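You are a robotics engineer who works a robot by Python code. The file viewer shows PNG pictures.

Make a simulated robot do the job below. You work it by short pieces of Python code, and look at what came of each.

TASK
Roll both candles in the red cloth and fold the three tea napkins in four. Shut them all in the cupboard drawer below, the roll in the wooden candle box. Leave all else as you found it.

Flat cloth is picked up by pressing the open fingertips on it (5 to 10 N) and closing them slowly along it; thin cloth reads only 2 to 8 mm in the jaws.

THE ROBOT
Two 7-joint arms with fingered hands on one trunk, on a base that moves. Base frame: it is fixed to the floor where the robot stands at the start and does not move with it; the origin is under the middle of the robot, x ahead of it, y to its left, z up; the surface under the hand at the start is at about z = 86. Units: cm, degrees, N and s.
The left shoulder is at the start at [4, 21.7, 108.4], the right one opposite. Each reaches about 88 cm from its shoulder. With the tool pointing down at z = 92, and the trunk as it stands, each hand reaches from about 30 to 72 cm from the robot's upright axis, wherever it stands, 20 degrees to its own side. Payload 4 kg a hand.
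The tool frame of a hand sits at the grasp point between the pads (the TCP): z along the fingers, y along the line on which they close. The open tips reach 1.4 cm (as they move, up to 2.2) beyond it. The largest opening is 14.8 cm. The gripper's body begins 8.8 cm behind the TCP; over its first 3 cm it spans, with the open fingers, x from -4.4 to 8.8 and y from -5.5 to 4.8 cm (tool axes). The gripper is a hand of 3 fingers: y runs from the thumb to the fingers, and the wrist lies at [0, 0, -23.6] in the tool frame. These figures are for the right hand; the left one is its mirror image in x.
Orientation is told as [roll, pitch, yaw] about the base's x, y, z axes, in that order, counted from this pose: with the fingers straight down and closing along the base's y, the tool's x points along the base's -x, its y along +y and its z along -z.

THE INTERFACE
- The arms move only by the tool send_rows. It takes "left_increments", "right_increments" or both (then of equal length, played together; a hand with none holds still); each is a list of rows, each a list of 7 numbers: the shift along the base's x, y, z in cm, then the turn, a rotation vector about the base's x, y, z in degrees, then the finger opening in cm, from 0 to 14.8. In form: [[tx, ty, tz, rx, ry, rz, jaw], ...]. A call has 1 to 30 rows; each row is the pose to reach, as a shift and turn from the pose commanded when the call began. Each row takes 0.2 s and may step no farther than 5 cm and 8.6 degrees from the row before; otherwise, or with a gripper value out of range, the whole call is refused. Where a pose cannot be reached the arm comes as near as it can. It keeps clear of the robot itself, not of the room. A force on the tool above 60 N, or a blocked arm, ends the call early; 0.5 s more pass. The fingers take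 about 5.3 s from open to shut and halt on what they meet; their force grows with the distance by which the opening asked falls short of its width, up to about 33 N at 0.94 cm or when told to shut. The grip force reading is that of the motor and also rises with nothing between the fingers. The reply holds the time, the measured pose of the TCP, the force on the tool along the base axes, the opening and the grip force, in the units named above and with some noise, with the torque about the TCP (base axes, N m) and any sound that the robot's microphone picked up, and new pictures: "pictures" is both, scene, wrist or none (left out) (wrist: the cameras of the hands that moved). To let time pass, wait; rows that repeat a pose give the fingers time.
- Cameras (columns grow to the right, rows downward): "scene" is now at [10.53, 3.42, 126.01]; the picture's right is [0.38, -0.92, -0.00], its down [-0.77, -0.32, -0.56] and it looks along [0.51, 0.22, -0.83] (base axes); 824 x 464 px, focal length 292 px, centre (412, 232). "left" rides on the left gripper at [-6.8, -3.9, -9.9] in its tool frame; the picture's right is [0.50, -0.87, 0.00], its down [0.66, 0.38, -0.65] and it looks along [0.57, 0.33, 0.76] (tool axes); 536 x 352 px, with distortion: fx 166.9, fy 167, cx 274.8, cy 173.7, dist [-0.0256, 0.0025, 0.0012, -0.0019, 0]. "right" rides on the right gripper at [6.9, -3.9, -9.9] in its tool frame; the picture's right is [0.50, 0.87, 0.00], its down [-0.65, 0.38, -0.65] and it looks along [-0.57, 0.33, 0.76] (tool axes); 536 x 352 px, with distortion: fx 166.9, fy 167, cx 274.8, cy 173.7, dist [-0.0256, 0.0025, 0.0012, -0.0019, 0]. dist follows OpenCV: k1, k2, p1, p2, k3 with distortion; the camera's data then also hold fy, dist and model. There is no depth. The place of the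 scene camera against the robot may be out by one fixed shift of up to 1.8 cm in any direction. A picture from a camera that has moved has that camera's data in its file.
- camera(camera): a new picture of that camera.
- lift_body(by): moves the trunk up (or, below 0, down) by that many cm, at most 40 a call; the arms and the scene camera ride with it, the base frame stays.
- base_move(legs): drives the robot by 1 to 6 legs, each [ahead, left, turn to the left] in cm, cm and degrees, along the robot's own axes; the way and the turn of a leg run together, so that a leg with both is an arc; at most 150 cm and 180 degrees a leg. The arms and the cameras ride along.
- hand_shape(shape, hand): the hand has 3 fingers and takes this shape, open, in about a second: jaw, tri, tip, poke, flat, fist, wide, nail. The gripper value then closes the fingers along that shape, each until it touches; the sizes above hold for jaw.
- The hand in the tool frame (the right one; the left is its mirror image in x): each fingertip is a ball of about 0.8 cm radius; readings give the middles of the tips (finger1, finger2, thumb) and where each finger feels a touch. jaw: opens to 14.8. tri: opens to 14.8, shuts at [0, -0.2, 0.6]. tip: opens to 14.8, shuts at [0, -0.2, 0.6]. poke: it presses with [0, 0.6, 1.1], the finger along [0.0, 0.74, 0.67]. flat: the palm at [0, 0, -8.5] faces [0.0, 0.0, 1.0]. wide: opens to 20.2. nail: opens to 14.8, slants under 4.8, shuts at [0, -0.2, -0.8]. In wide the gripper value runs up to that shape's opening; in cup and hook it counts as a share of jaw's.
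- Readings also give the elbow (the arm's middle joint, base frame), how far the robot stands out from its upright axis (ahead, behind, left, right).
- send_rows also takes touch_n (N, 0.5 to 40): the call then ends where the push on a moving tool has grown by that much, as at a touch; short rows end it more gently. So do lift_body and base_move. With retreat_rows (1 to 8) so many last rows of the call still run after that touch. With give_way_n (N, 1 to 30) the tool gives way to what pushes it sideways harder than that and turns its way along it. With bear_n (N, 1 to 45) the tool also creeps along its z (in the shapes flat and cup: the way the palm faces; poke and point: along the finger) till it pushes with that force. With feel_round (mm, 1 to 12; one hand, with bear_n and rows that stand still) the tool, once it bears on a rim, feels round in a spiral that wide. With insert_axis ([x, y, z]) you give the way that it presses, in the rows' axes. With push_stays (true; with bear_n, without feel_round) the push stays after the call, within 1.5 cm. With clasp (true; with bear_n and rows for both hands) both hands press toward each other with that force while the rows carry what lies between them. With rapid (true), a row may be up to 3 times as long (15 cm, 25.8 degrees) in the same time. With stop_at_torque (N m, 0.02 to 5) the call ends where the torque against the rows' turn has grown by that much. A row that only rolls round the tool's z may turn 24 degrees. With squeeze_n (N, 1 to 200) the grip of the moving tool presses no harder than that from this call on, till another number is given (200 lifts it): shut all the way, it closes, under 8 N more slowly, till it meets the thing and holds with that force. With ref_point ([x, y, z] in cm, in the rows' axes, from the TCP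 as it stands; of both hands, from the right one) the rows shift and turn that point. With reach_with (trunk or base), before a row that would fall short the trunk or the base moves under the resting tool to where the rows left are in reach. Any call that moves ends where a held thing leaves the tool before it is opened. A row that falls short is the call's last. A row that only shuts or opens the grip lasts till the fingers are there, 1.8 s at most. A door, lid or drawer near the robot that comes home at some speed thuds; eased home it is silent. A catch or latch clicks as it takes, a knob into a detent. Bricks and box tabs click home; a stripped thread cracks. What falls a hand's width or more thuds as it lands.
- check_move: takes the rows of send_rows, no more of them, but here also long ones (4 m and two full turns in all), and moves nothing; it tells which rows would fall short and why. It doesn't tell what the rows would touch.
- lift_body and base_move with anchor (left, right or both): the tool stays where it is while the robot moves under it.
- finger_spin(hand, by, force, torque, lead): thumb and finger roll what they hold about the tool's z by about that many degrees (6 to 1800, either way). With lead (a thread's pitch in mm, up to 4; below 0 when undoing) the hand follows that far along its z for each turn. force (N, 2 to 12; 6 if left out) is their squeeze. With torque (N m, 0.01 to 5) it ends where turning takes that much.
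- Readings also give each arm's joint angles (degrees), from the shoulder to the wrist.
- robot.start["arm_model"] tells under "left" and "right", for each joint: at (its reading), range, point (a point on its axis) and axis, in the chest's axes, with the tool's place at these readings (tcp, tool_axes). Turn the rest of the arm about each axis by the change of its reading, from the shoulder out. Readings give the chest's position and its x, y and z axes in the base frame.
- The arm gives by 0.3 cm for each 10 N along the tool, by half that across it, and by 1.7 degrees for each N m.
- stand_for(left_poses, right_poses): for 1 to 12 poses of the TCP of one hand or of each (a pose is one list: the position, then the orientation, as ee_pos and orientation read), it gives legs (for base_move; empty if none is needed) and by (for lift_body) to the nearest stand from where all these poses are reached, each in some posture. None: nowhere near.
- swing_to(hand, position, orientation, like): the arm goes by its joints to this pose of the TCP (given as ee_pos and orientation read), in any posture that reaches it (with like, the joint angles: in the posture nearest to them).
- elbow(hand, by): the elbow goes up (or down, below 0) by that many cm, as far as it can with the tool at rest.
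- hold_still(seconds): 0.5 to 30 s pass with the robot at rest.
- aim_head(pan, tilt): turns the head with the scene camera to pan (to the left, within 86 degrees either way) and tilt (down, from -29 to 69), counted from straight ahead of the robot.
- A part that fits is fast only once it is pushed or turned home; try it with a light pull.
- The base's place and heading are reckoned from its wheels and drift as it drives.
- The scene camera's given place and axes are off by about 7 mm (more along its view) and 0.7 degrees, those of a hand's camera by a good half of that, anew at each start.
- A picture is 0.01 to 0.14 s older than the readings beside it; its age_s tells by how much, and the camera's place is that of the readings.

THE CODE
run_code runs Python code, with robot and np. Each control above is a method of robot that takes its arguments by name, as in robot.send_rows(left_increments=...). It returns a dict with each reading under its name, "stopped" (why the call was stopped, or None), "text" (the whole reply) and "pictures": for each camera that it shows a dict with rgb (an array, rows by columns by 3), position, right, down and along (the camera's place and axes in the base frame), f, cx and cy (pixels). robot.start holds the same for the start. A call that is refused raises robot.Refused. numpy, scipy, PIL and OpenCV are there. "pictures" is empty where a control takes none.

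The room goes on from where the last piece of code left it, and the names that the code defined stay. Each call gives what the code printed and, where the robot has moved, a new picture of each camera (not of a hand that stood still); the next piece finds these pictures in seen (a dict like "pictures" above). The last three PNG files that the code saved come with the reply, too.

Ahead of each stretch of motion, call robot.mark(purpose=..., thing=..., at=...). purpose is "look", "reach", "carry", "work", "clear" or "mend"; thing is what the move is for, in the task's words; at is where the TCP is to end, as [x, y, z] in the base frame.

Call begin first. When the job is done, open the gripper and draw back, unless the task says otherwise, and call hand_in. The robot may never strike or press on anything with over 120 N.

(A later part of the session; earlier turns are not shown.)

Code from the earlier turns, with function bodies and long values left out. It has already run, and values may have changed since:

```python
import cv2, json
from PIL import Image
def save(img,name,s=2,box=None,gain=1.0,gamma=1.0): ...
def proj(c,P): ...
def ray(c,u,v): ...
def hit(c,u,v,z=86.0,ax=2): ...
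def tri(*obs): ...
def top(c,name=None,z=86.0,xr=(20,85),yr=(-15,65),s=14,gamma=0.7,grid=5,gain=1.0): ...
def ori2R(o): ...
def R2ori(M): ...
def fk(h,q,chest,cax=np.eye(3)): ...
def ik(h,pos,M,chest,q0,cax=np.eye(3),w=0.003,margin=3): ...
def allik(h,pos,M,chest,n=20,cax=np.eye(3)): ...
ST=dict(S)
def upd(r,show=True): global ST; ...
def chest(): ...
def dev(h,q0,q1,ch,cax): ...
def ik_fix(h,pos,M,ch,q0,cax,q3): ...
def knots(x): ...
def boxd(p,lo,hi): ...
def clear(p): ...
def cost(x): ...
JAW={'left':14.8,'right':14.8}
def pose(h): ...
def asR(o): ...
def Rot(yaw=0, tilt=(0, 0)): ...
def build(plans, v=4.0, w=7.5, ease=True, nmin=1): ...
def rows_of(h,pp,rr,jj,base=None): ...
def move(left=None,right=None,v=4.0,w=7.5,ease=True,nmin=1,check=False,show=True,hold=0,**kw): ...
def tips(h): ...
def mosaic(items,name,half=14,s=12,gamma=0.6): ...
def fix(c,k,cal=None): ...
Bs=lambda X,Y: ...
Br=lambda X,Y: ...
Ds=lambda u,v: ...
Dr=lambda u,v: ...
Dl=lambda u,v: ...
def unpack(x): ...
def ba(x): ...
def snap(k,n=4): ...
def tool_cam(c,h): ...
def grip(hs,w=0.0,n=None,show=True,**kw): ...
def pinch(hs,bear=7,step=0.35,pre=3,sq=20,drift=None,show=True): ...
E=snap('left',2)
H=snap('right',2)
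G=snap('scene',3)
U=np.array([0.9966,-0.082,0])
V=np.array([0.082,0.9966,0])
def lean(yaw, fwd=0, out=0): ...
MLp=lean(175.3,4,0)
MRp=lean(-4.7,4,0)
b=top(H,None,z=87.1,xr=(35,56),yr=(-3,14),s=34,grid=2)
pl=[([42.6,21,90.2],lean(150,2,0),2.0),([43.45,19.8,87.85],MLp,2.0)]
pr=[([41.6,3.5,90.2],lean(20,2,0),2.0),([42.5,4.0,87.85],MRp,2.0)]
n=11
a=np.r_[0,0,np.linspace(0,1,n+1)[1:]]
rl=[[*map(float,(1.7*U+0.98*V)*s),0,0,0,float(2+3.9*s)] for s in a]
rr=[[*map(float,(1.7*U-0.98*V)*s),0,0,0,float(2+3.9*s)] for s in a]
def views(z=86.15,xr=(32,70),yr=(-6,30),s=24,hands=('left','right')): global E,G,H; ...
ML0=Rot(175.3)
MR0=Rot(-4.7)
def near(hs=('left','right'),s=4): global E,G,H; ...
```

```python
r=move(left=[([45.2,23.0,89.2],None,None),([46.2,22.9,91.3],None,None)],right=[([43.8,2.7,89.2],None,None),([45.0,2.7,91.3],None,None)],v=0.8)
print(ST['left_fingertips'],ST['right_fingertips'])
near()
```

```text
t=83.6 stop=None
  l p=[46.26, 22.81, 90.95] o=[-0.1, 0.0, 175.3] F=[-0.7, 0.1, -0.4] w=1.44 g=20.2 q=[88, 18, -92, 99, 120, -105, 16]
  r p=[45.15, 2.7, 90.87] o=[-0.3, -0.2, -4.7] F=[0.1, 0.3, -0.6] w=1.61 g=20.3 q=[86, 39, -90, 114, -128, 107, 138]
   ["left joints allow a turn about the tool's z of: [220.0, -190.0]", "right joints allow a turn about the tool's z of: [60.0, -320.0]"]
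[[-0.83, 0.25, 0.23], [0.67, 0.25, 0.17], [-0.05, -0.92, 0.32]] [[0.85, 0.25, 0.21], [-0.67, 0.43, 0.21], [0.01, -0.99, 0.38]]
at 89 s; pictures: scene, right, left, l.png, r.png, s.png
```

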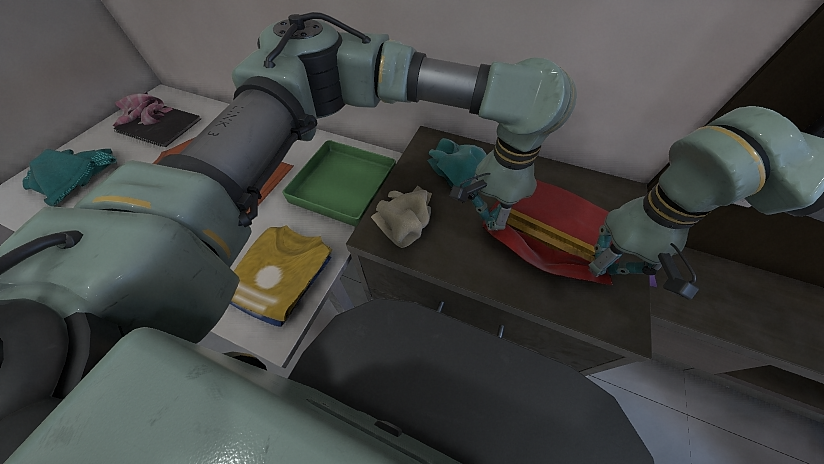

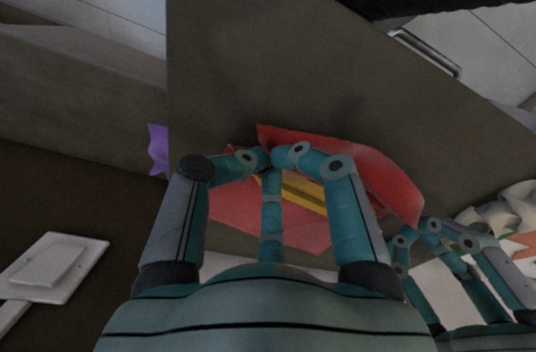

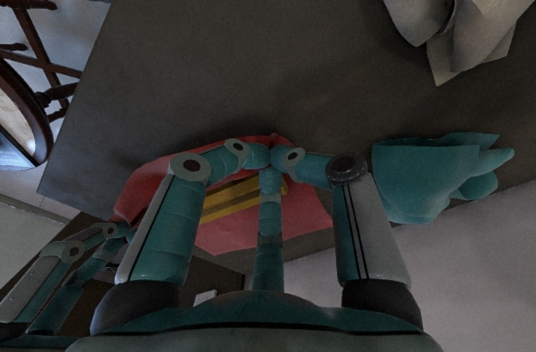

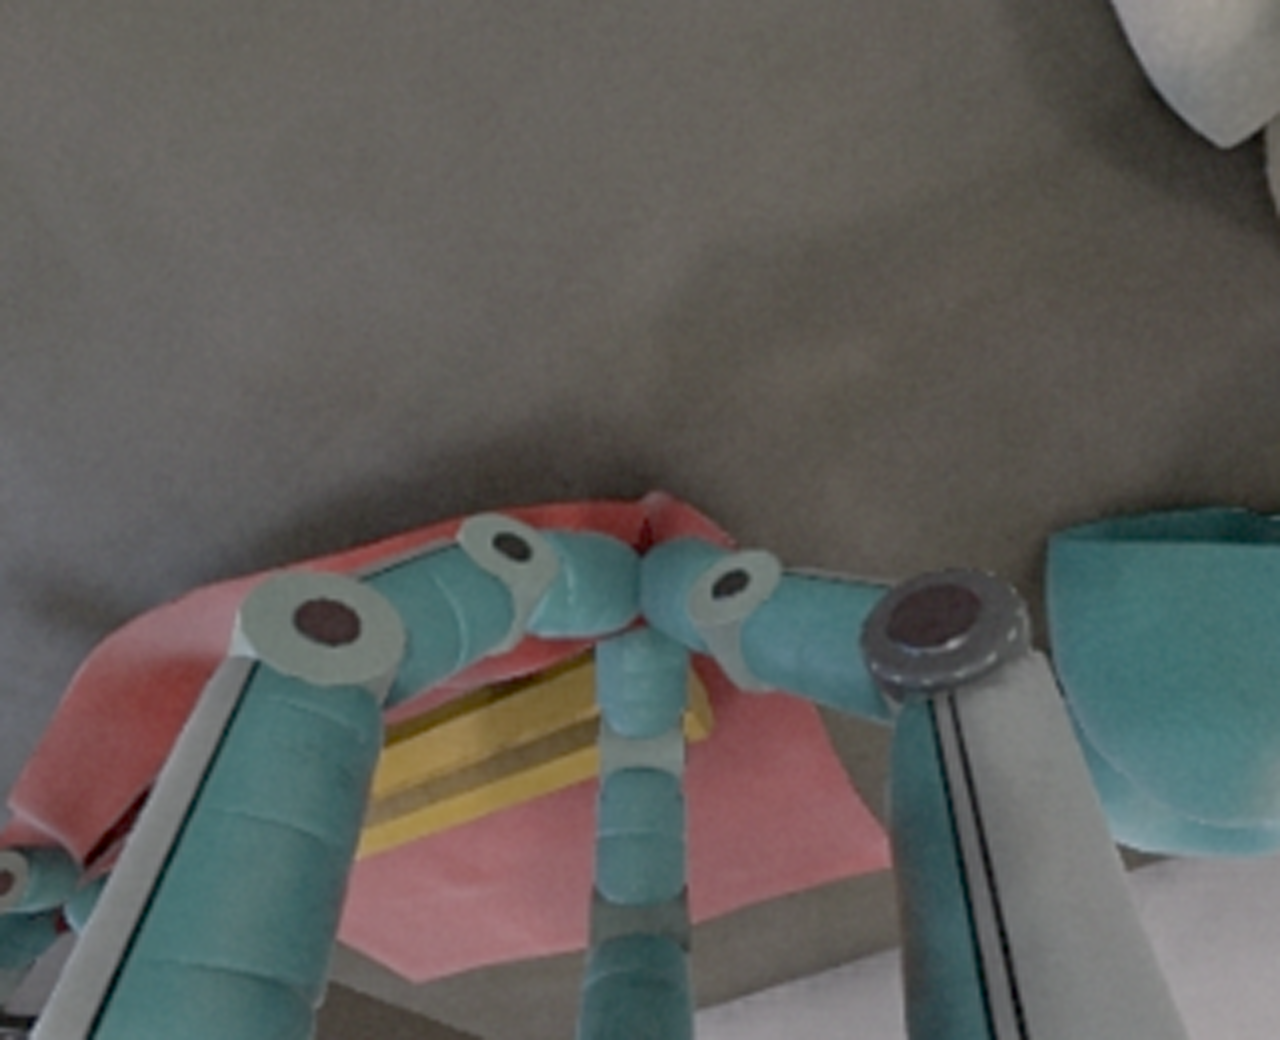

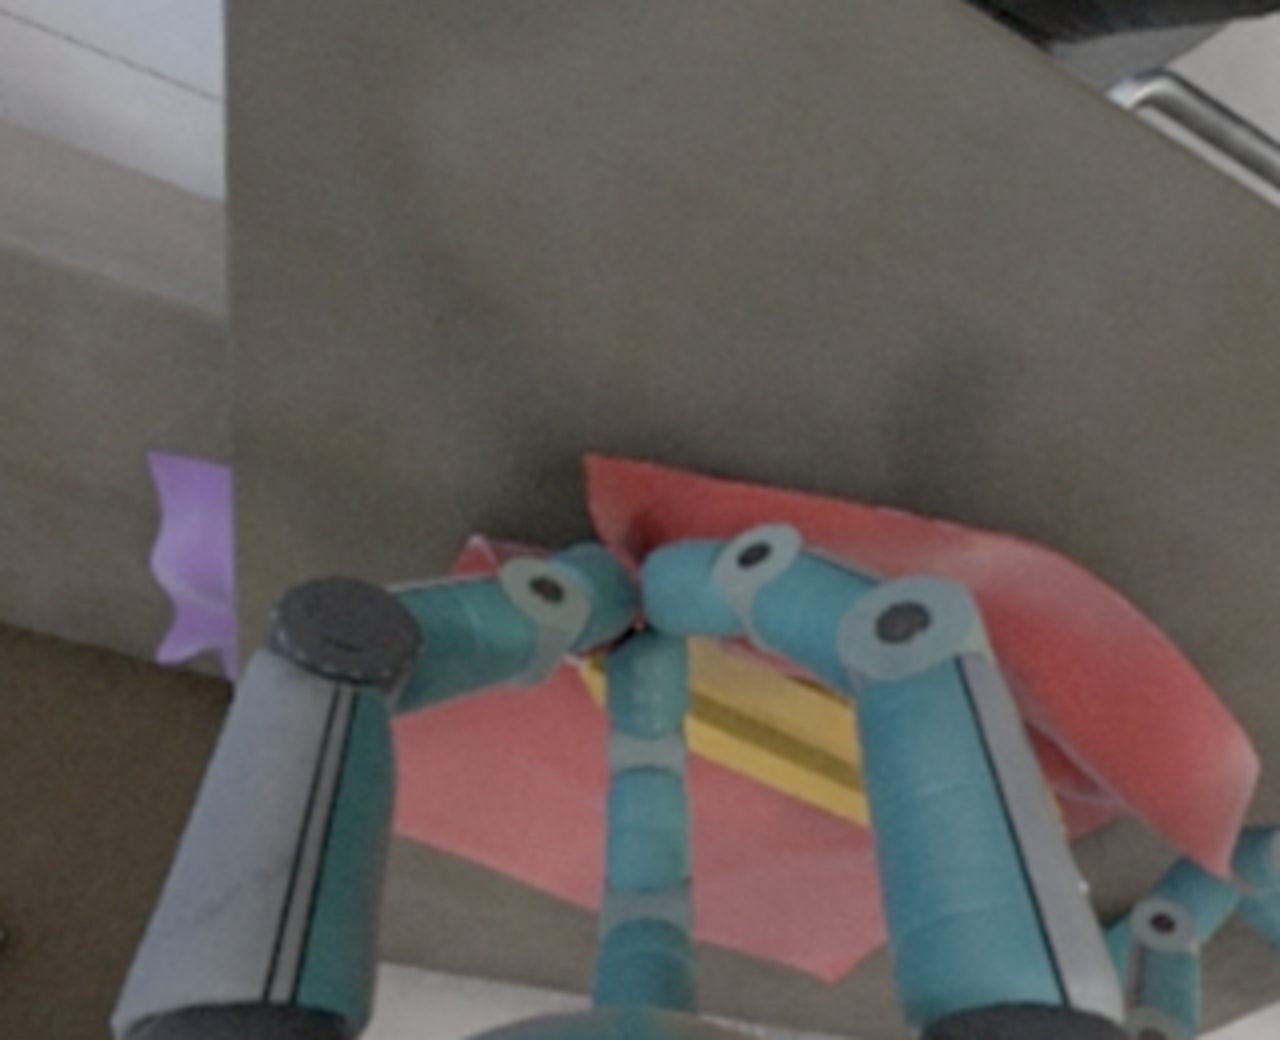

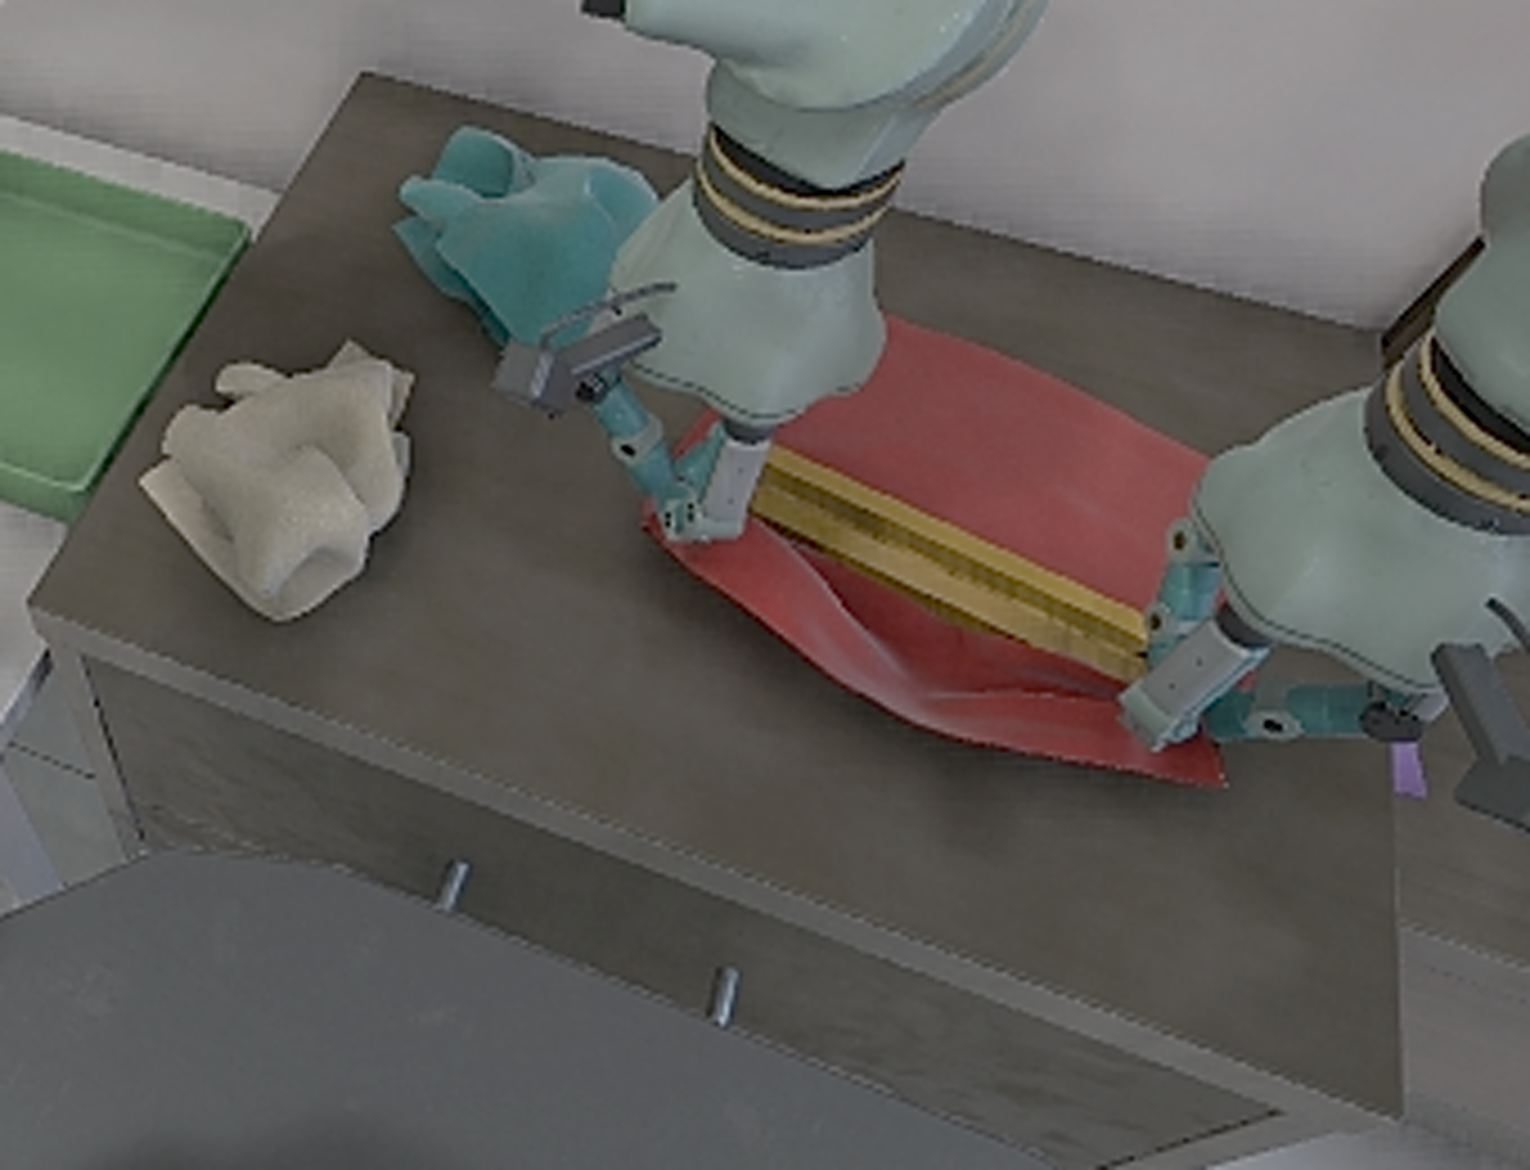

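```python
top(G,'t.png',z=87.1,xr=(36,66),yr=(-4,28),s=26,grid=2)
robot.mark(purpose='work',thing='red cloth',at=[52.3,22.7,90.3])
pl=[([48.6,23.1,92.0],lean(175.3,-8),None),([52.0,22.8,90.7],lean(175.3,-20),None)]
pr=[([47.4,2.1,92.0],lean(-4.7,-8),None),([50.9,1.8,90.7],lean(-4.7,-20),None)]
move(left=pl,right=pr,check=True)
r=move(left=pl,right=pr,v=1.0,w=4)
def near(hs=('left','right'),s=3.5,box=(340,110,680,370)):
    global E,H,G
    E=snap('left',1); H=snap('right',1); G=snap('scene',2)
    f=lambda c:cv2.resize(((c['rgb'][10:290,100:440]/255.)**0.6*255).astype(np.uint8),None,fx=s*0.7,fy=s*0.7,interpolation=cv2.INTER_CUBIC)
    Image.fromarray(np.hstack([f(E),f(H)])).save('h.png')
    save(G,'s.png',4,box=box,gamma=0.6)
near()
```

```text
5 rows: every row is in reach
left fingertips at the last pose, as now bent (base frame): [[51.2, 22.6, 90.7], [52.6, 22.5, 90.2], [52.0, 23.7, 90.4]]
right fingertips at the last pose, as now bent (base frame): [[50.1, 2.1, 90.8], [51.5, 2.1, 90.3], [50.7, 0.8, 90.5]]
t=92.2 stop=None
  l p=[52.02, 22.8, 90.65] o=[-0.1, -19.8, 175.3] F=[-0.1, -0.7, 0.2] w=1.42 g=20.3 q=[87, 4, -94, 55, 146, -122, -3]
  r p=[50.9, 1.81, 90.76] o=[-0.2, 19.8, -4.6] F=[-0.6, -1.4, 0.7] w=1.61 g=19.9 q=[88, 30, -95, 78, -112, 116, 107]
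   ["left joints allow a turn about the tool's z of: [190.0, -190.0]", "right joints allow a turn about the tool's z of: [70.0, -280.0]"]
at 95 s; pictures: scene, right, left, t.png, h.png, s.png
```

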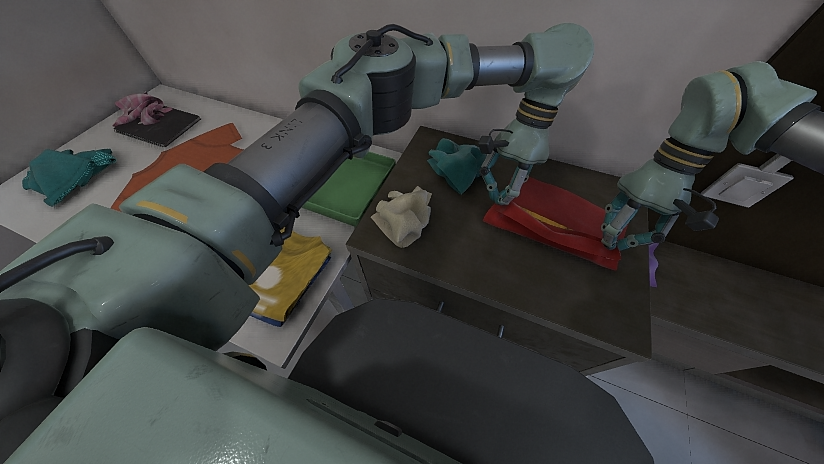

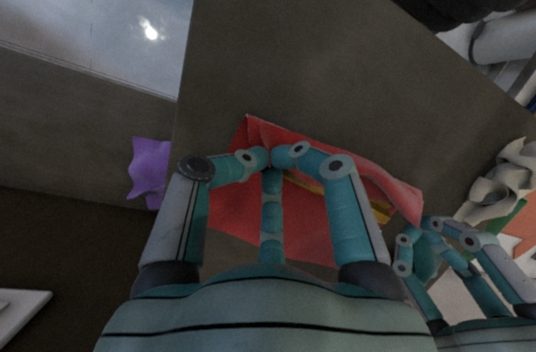

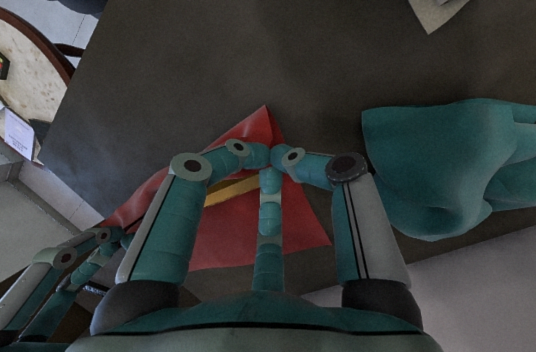

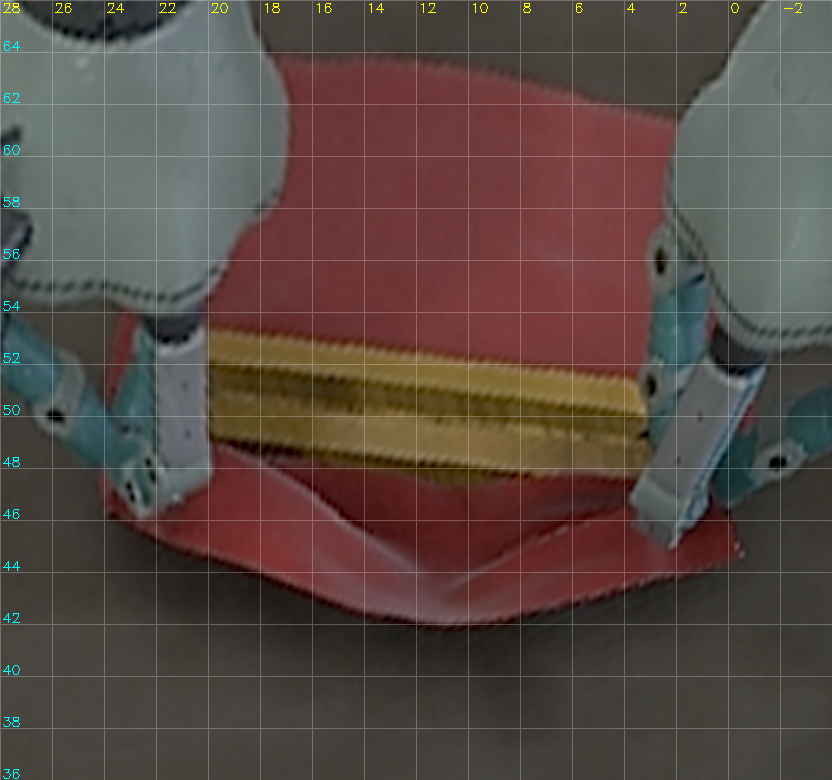

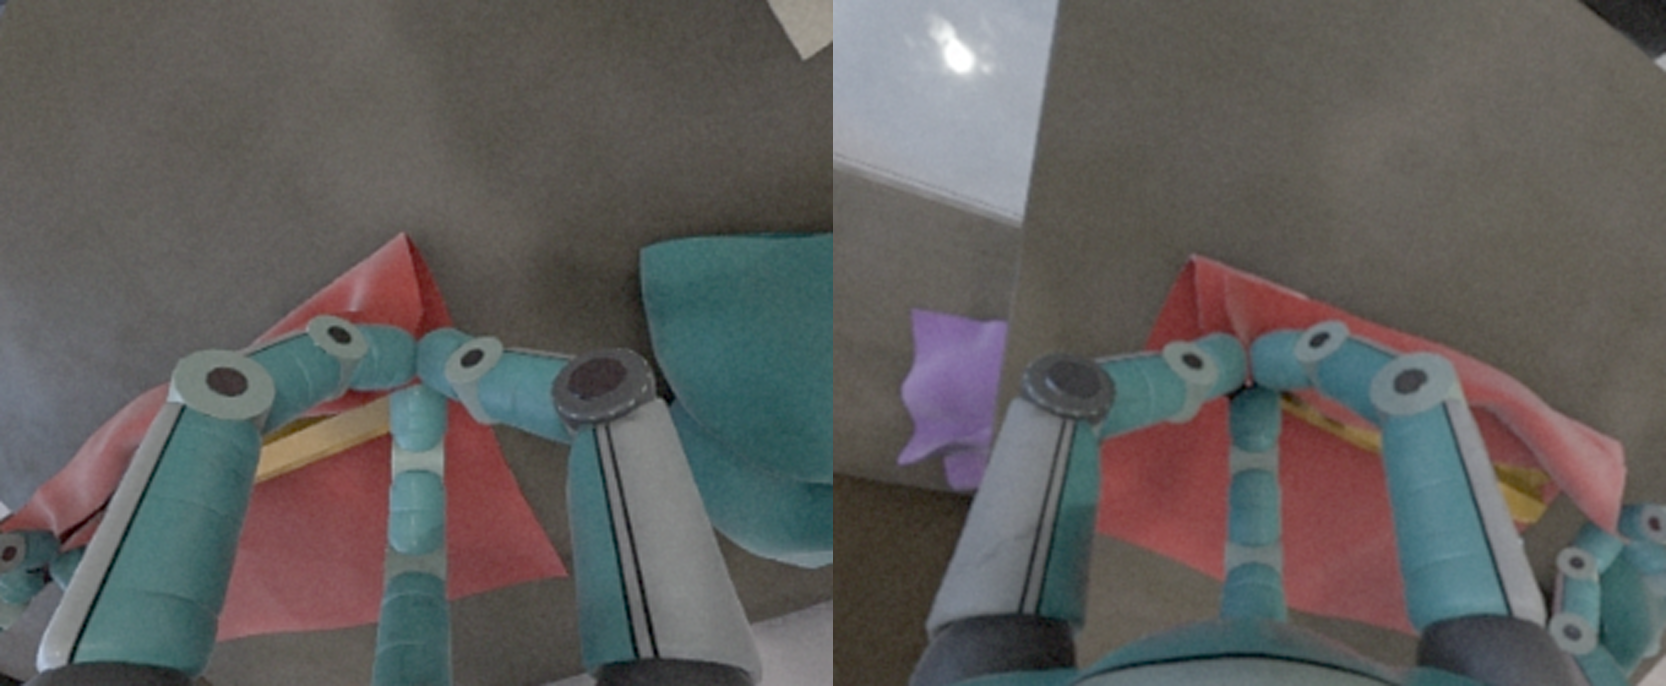

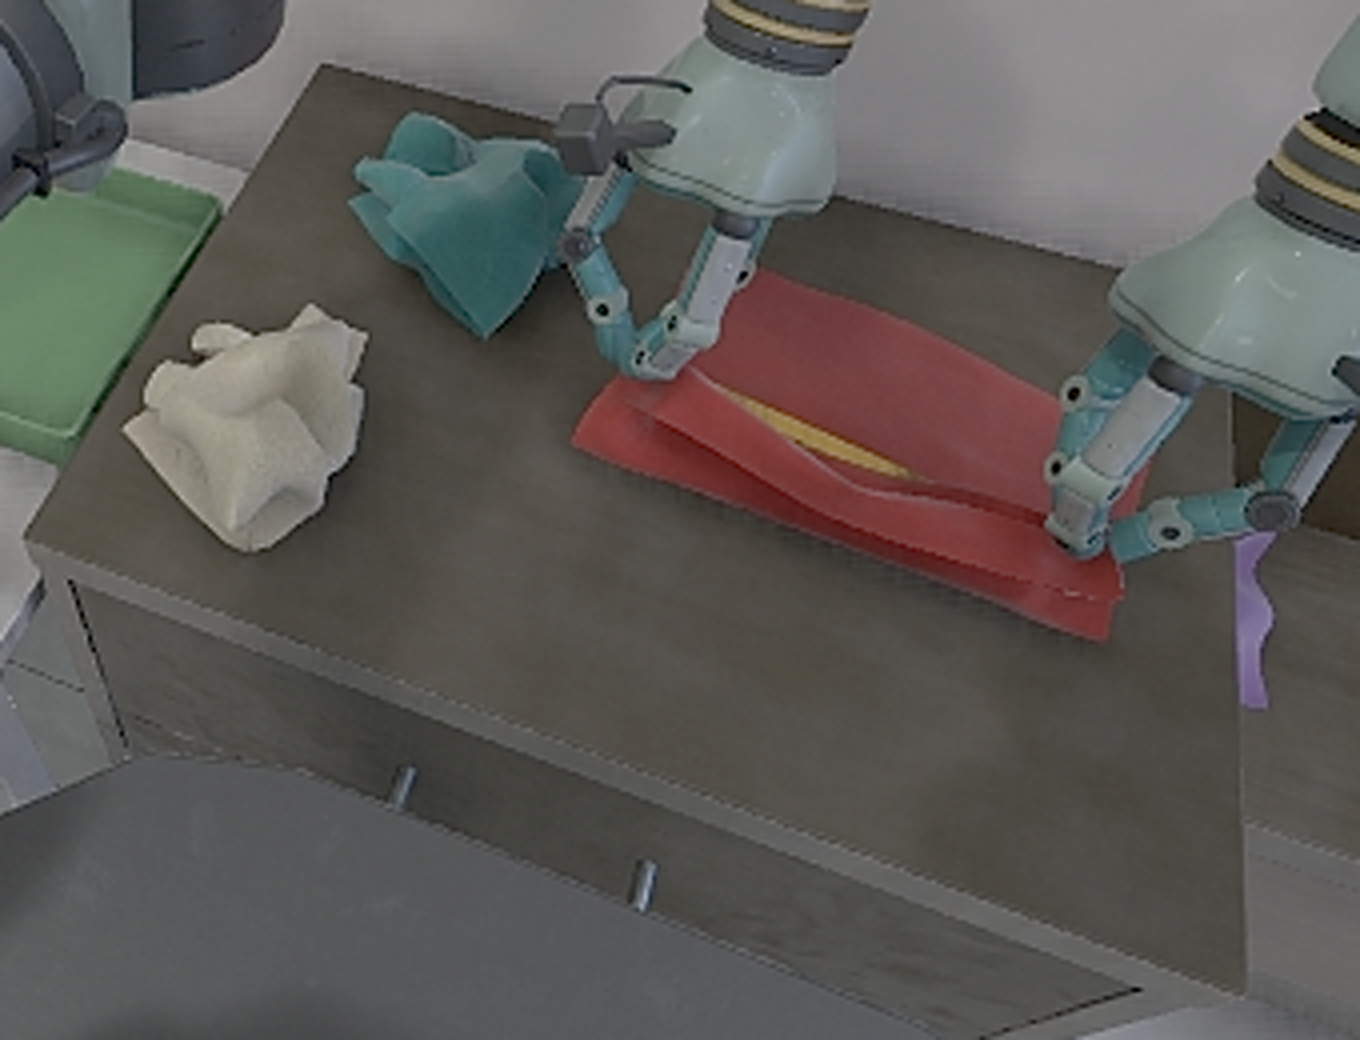

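```python
print(hit(G,483.5,220,86.6),hit(G,340+1108/4,110+640/4,86.6))
pl=[([53.9,22.7,89.8],lean(175.3,-22),None),([55.0,22.6,88.3],lean(175.3,-22),None)]
pr=[([52.5,1.7,89.8],lean(-4.7,-22),None),([53.5,1.6,88.3],lean(-4.7,-22),None)]
r=move(left=pl,right=pr,v=0.8,w=4)
near()
```

```text
[48.29 24.2  86.6 ] [48.38 -1.24 86.6 ]
t=100.5 stop=None
  l p=[55.25, 22.54, 88.27] o=[0.0, -22.0, 175.3] F=[-0.4, -0.5, 0.1] w=1.39 g=20.3 q=[84, -7, -93, 26, 145, -129, -17]
  r p=[53.54, 1.57, 88.3] o=[0.0, 22.0, -4.7] F=[-0.2, -1.8, 1.8] w=1.61 g=19.8 q=[86, 25, -98, 65, -111, 116, 98]
   ["left joints allow a turn about the tool's z of: [160.0, -190.0]", "right joints allow a turn about the tool's z of: [80.0, -270.0]"]
at 100 s; pictures: scene, right, left, h.png, s.png
```

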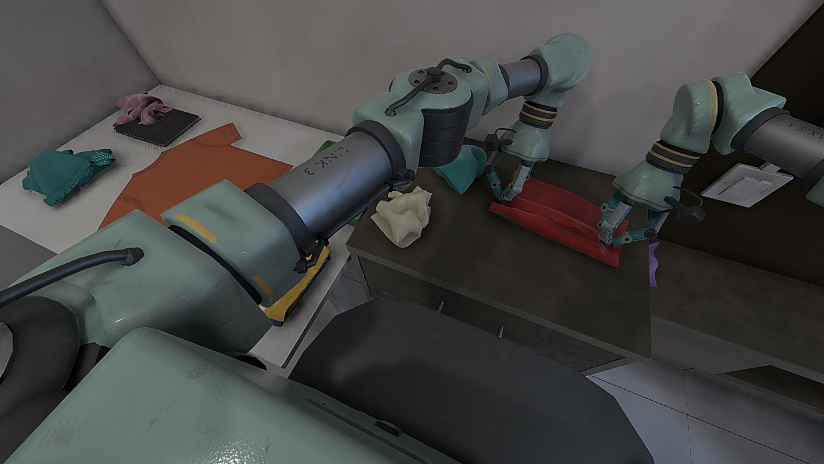

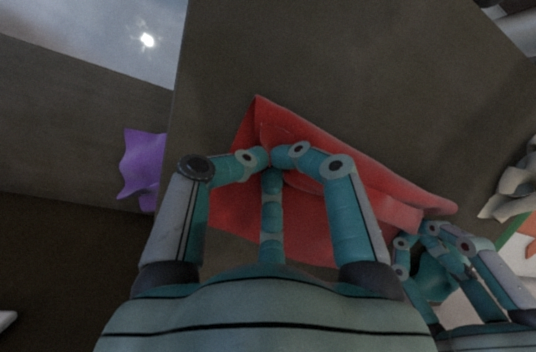

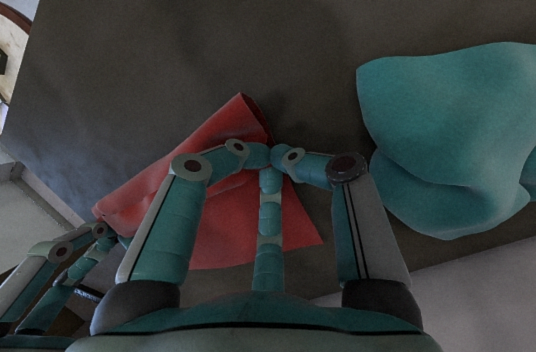

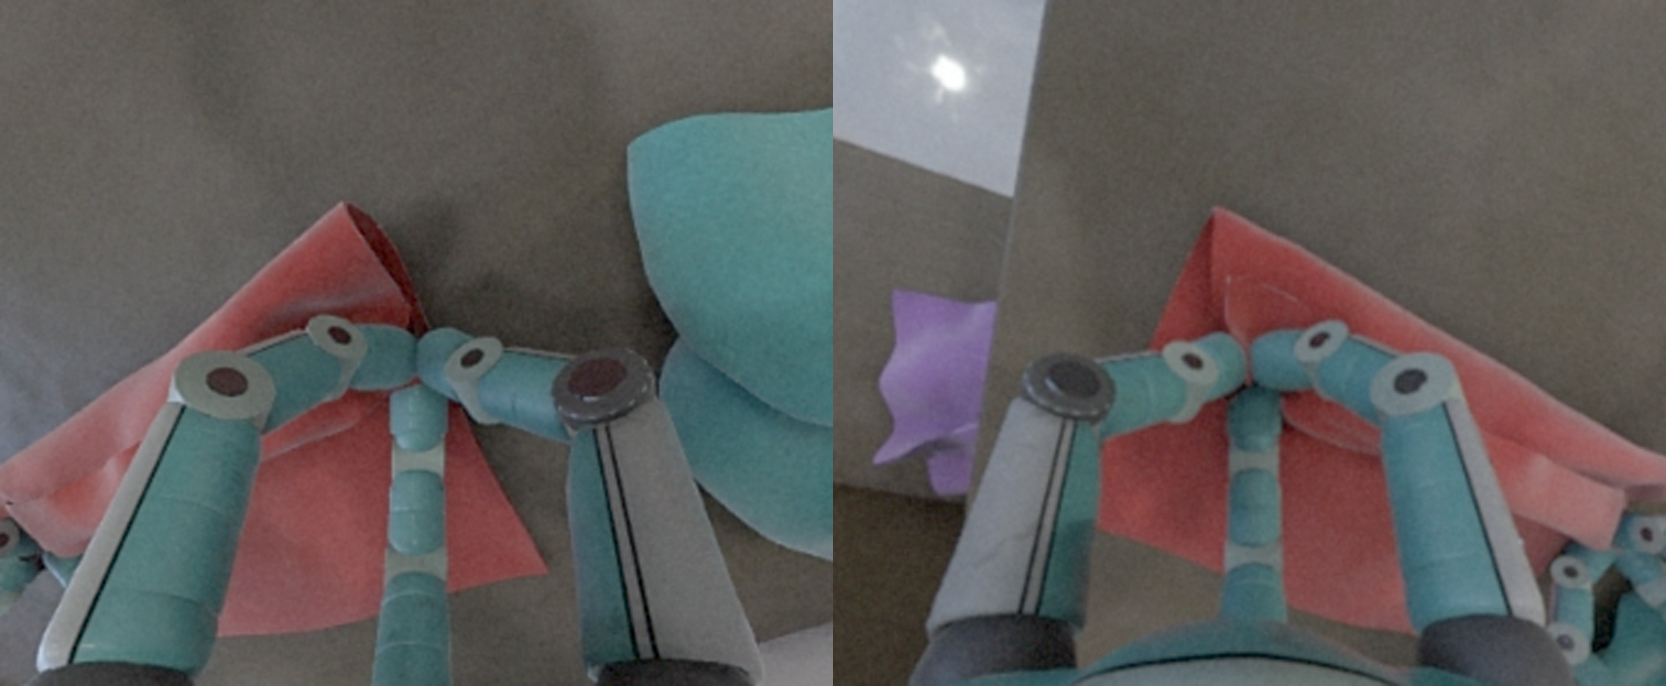

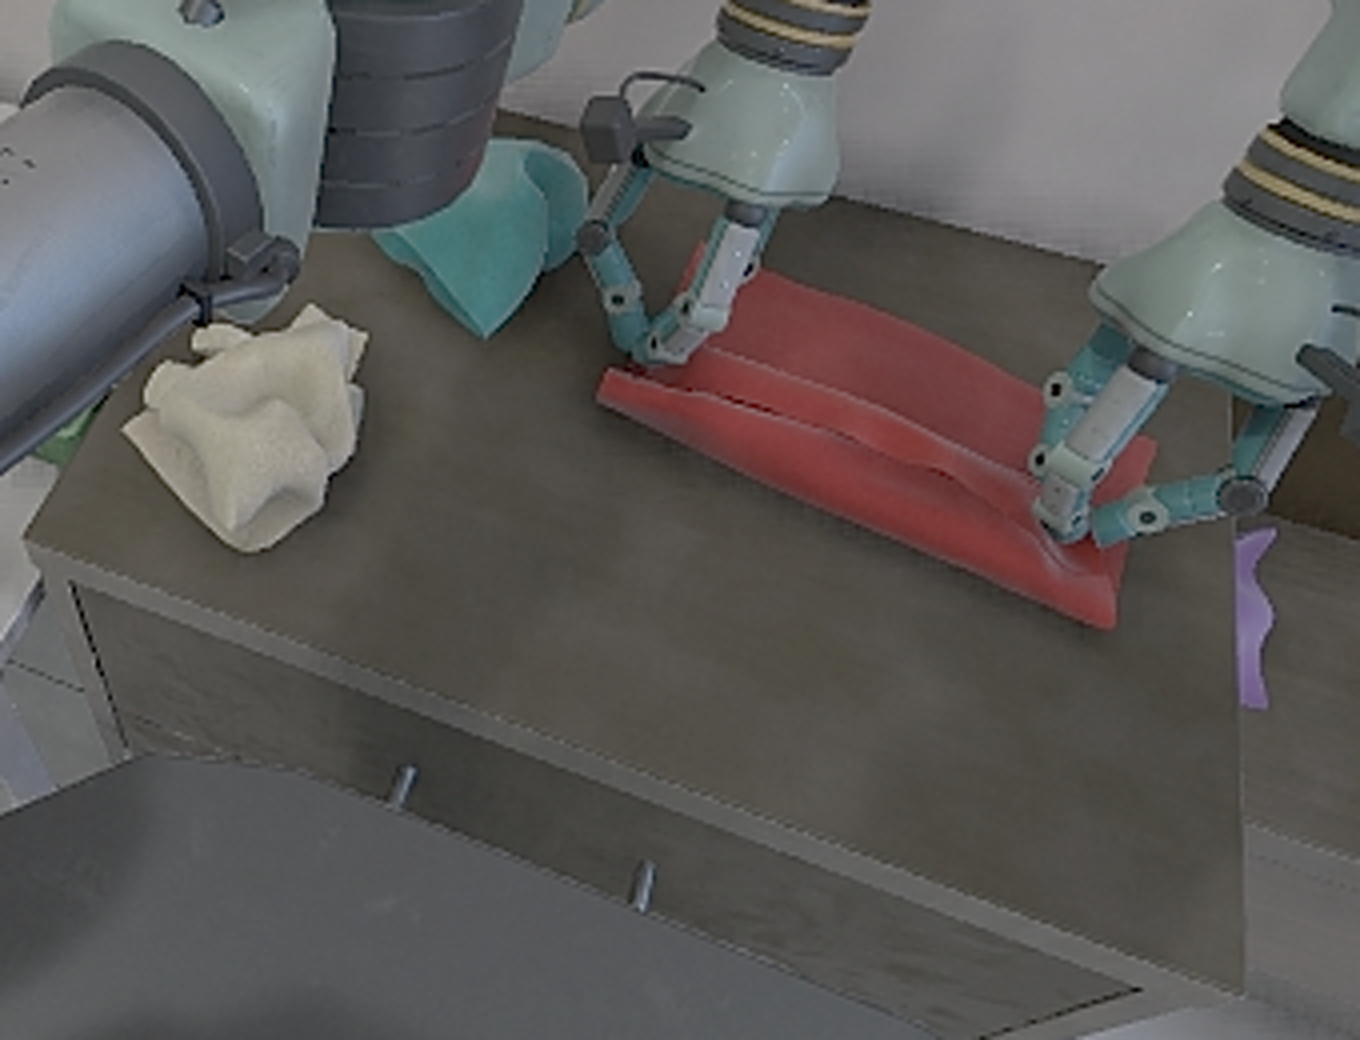

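```python
robot.mark(purpose='clear',thing='red cloth',at=[59,24,92])
pl=[([56.2,23.2,88.7],lean(175.3,-15),3.2),([57.5,24.0,92.0],lean(175.3,-4),6.0),([58.5,24.2,92.3],lean(175.3,0),7.0)]
pr=[([54.5,0.8,88.7],lean(-4.7,-15),3.2),([55.8,-0.3,92.0],lean(-4.7,-4),6.0),([57,-0.5,92.3],lean(-4.7,0),7.0)]
r=move(left=pl,right=pr,v=1.5,w=4)
near()
top(G,'t.png',z=86.2,xr=(42,70),yr=(-6,30),s=30,grid=2)
```

```text
t=103.6 stop=None
  l p=[58.32, 24.26, 92.38] o=[0.0, -0.2, 175.2] F=[-0.7, -0.3, 0.0] w=6.91 g=0.1 q=[89, 10, -91, 65, 123, -107, -8]
  r p=[56.98, -0.48, 92.3] o=[-0.1, 0.2, -4.7] F=[0.8, -0.2, -0.1] w=6.96 g=0.1 q=[90, 34, -93, 85, -122, 105, 115]
   ["left joints allow a turn about the tool's z of: [180.0, -210.0]", "right joints allow a turn about the tool's z of: [80.0, -290.0]"]
at 104 s; pictures: scene, right, left, h.png, s.png, t.png
```

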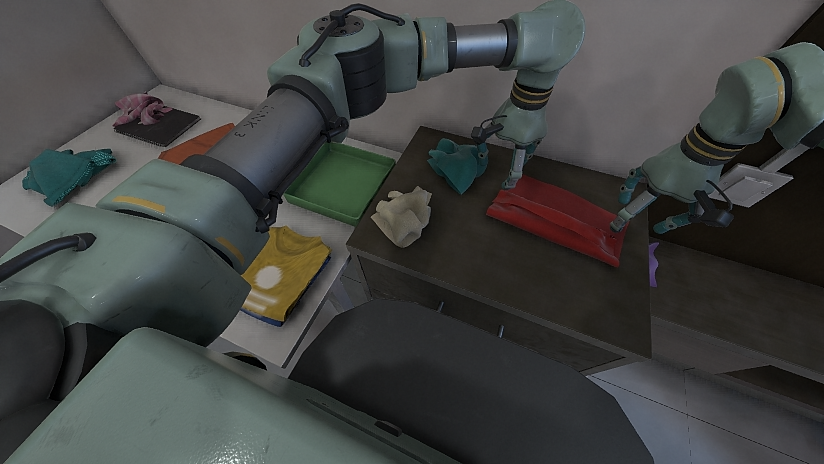

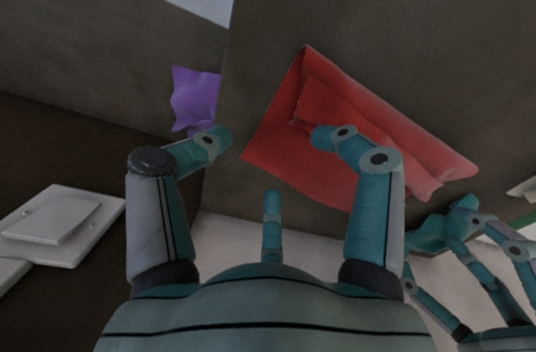

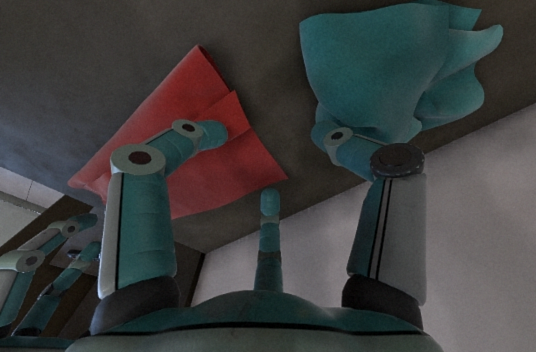

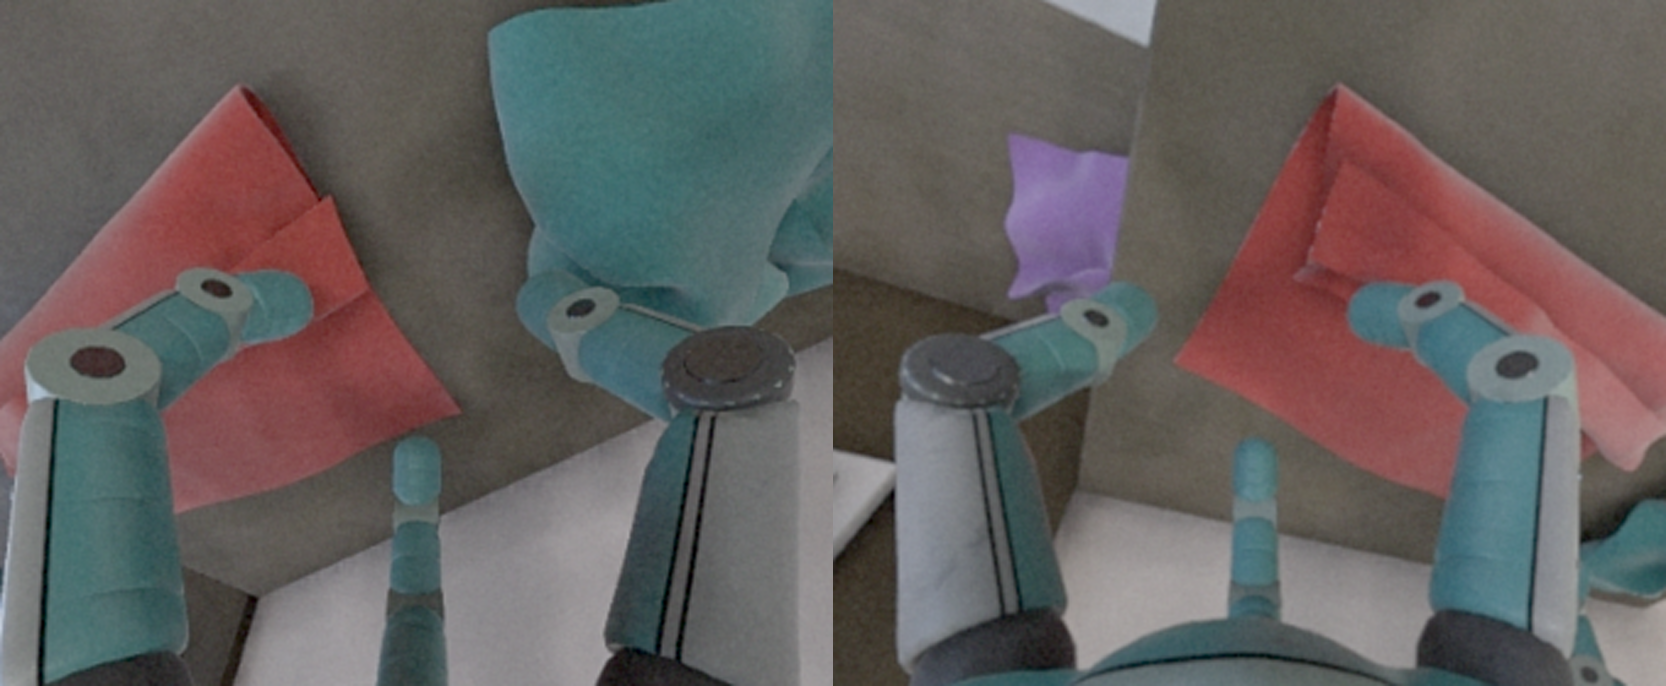

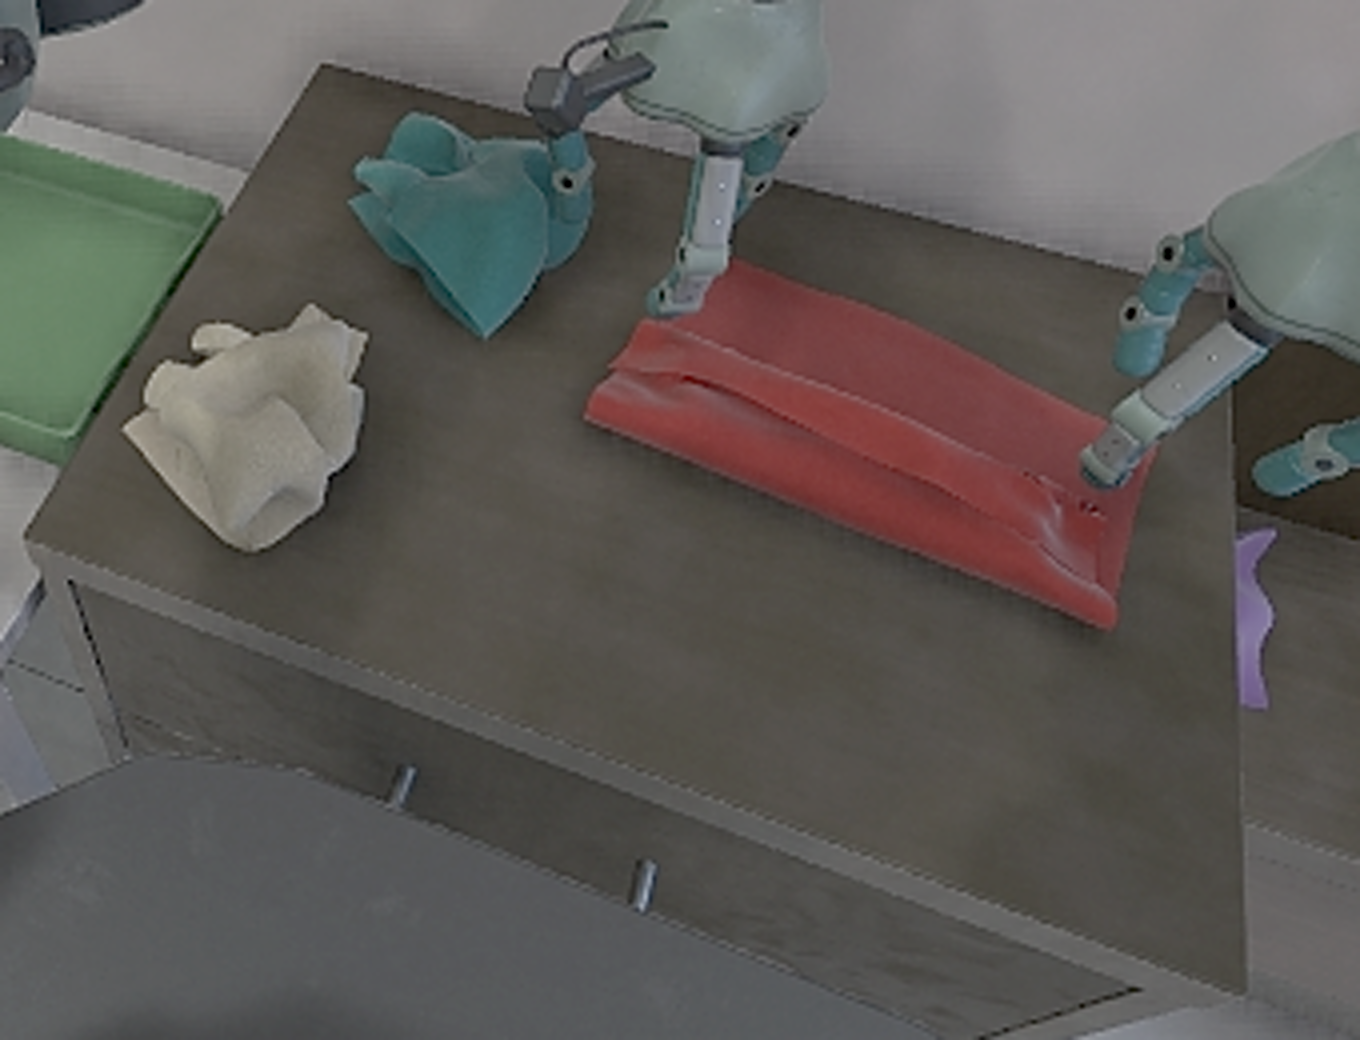

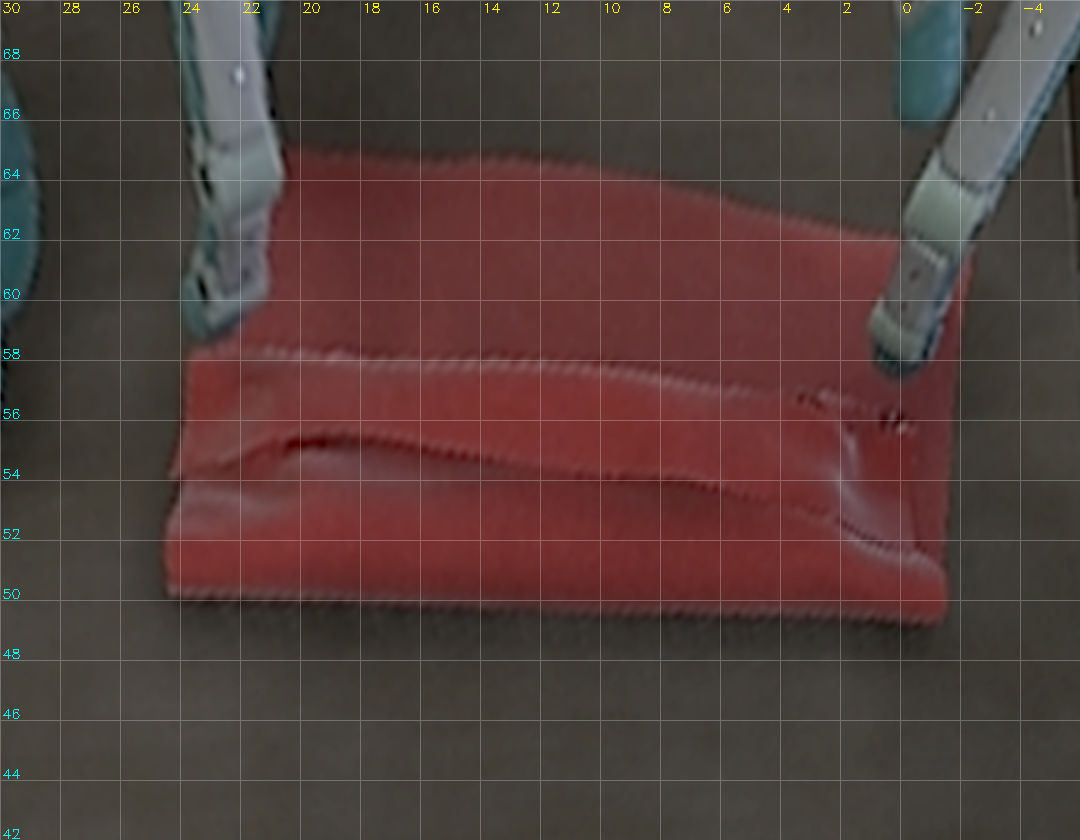

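```python
print(hit(E,288.2,178.6,86.2),hit(H,240,157,86.2))
a=top(E,None,z=86.25,xr=(45,70),yr=(10,32),s=30,grid=2); b=top(H,None,z=86.25,xr=(45,70),yr=(-6,14),s=30,grid=2)
Image.fromarray(np.hstack([a,b])).save('t.png')
```

```text
[65.33 22.08 86.2 ] [61.48 -2.72 86.2 ]
at 104 s; pictures: t.png
```

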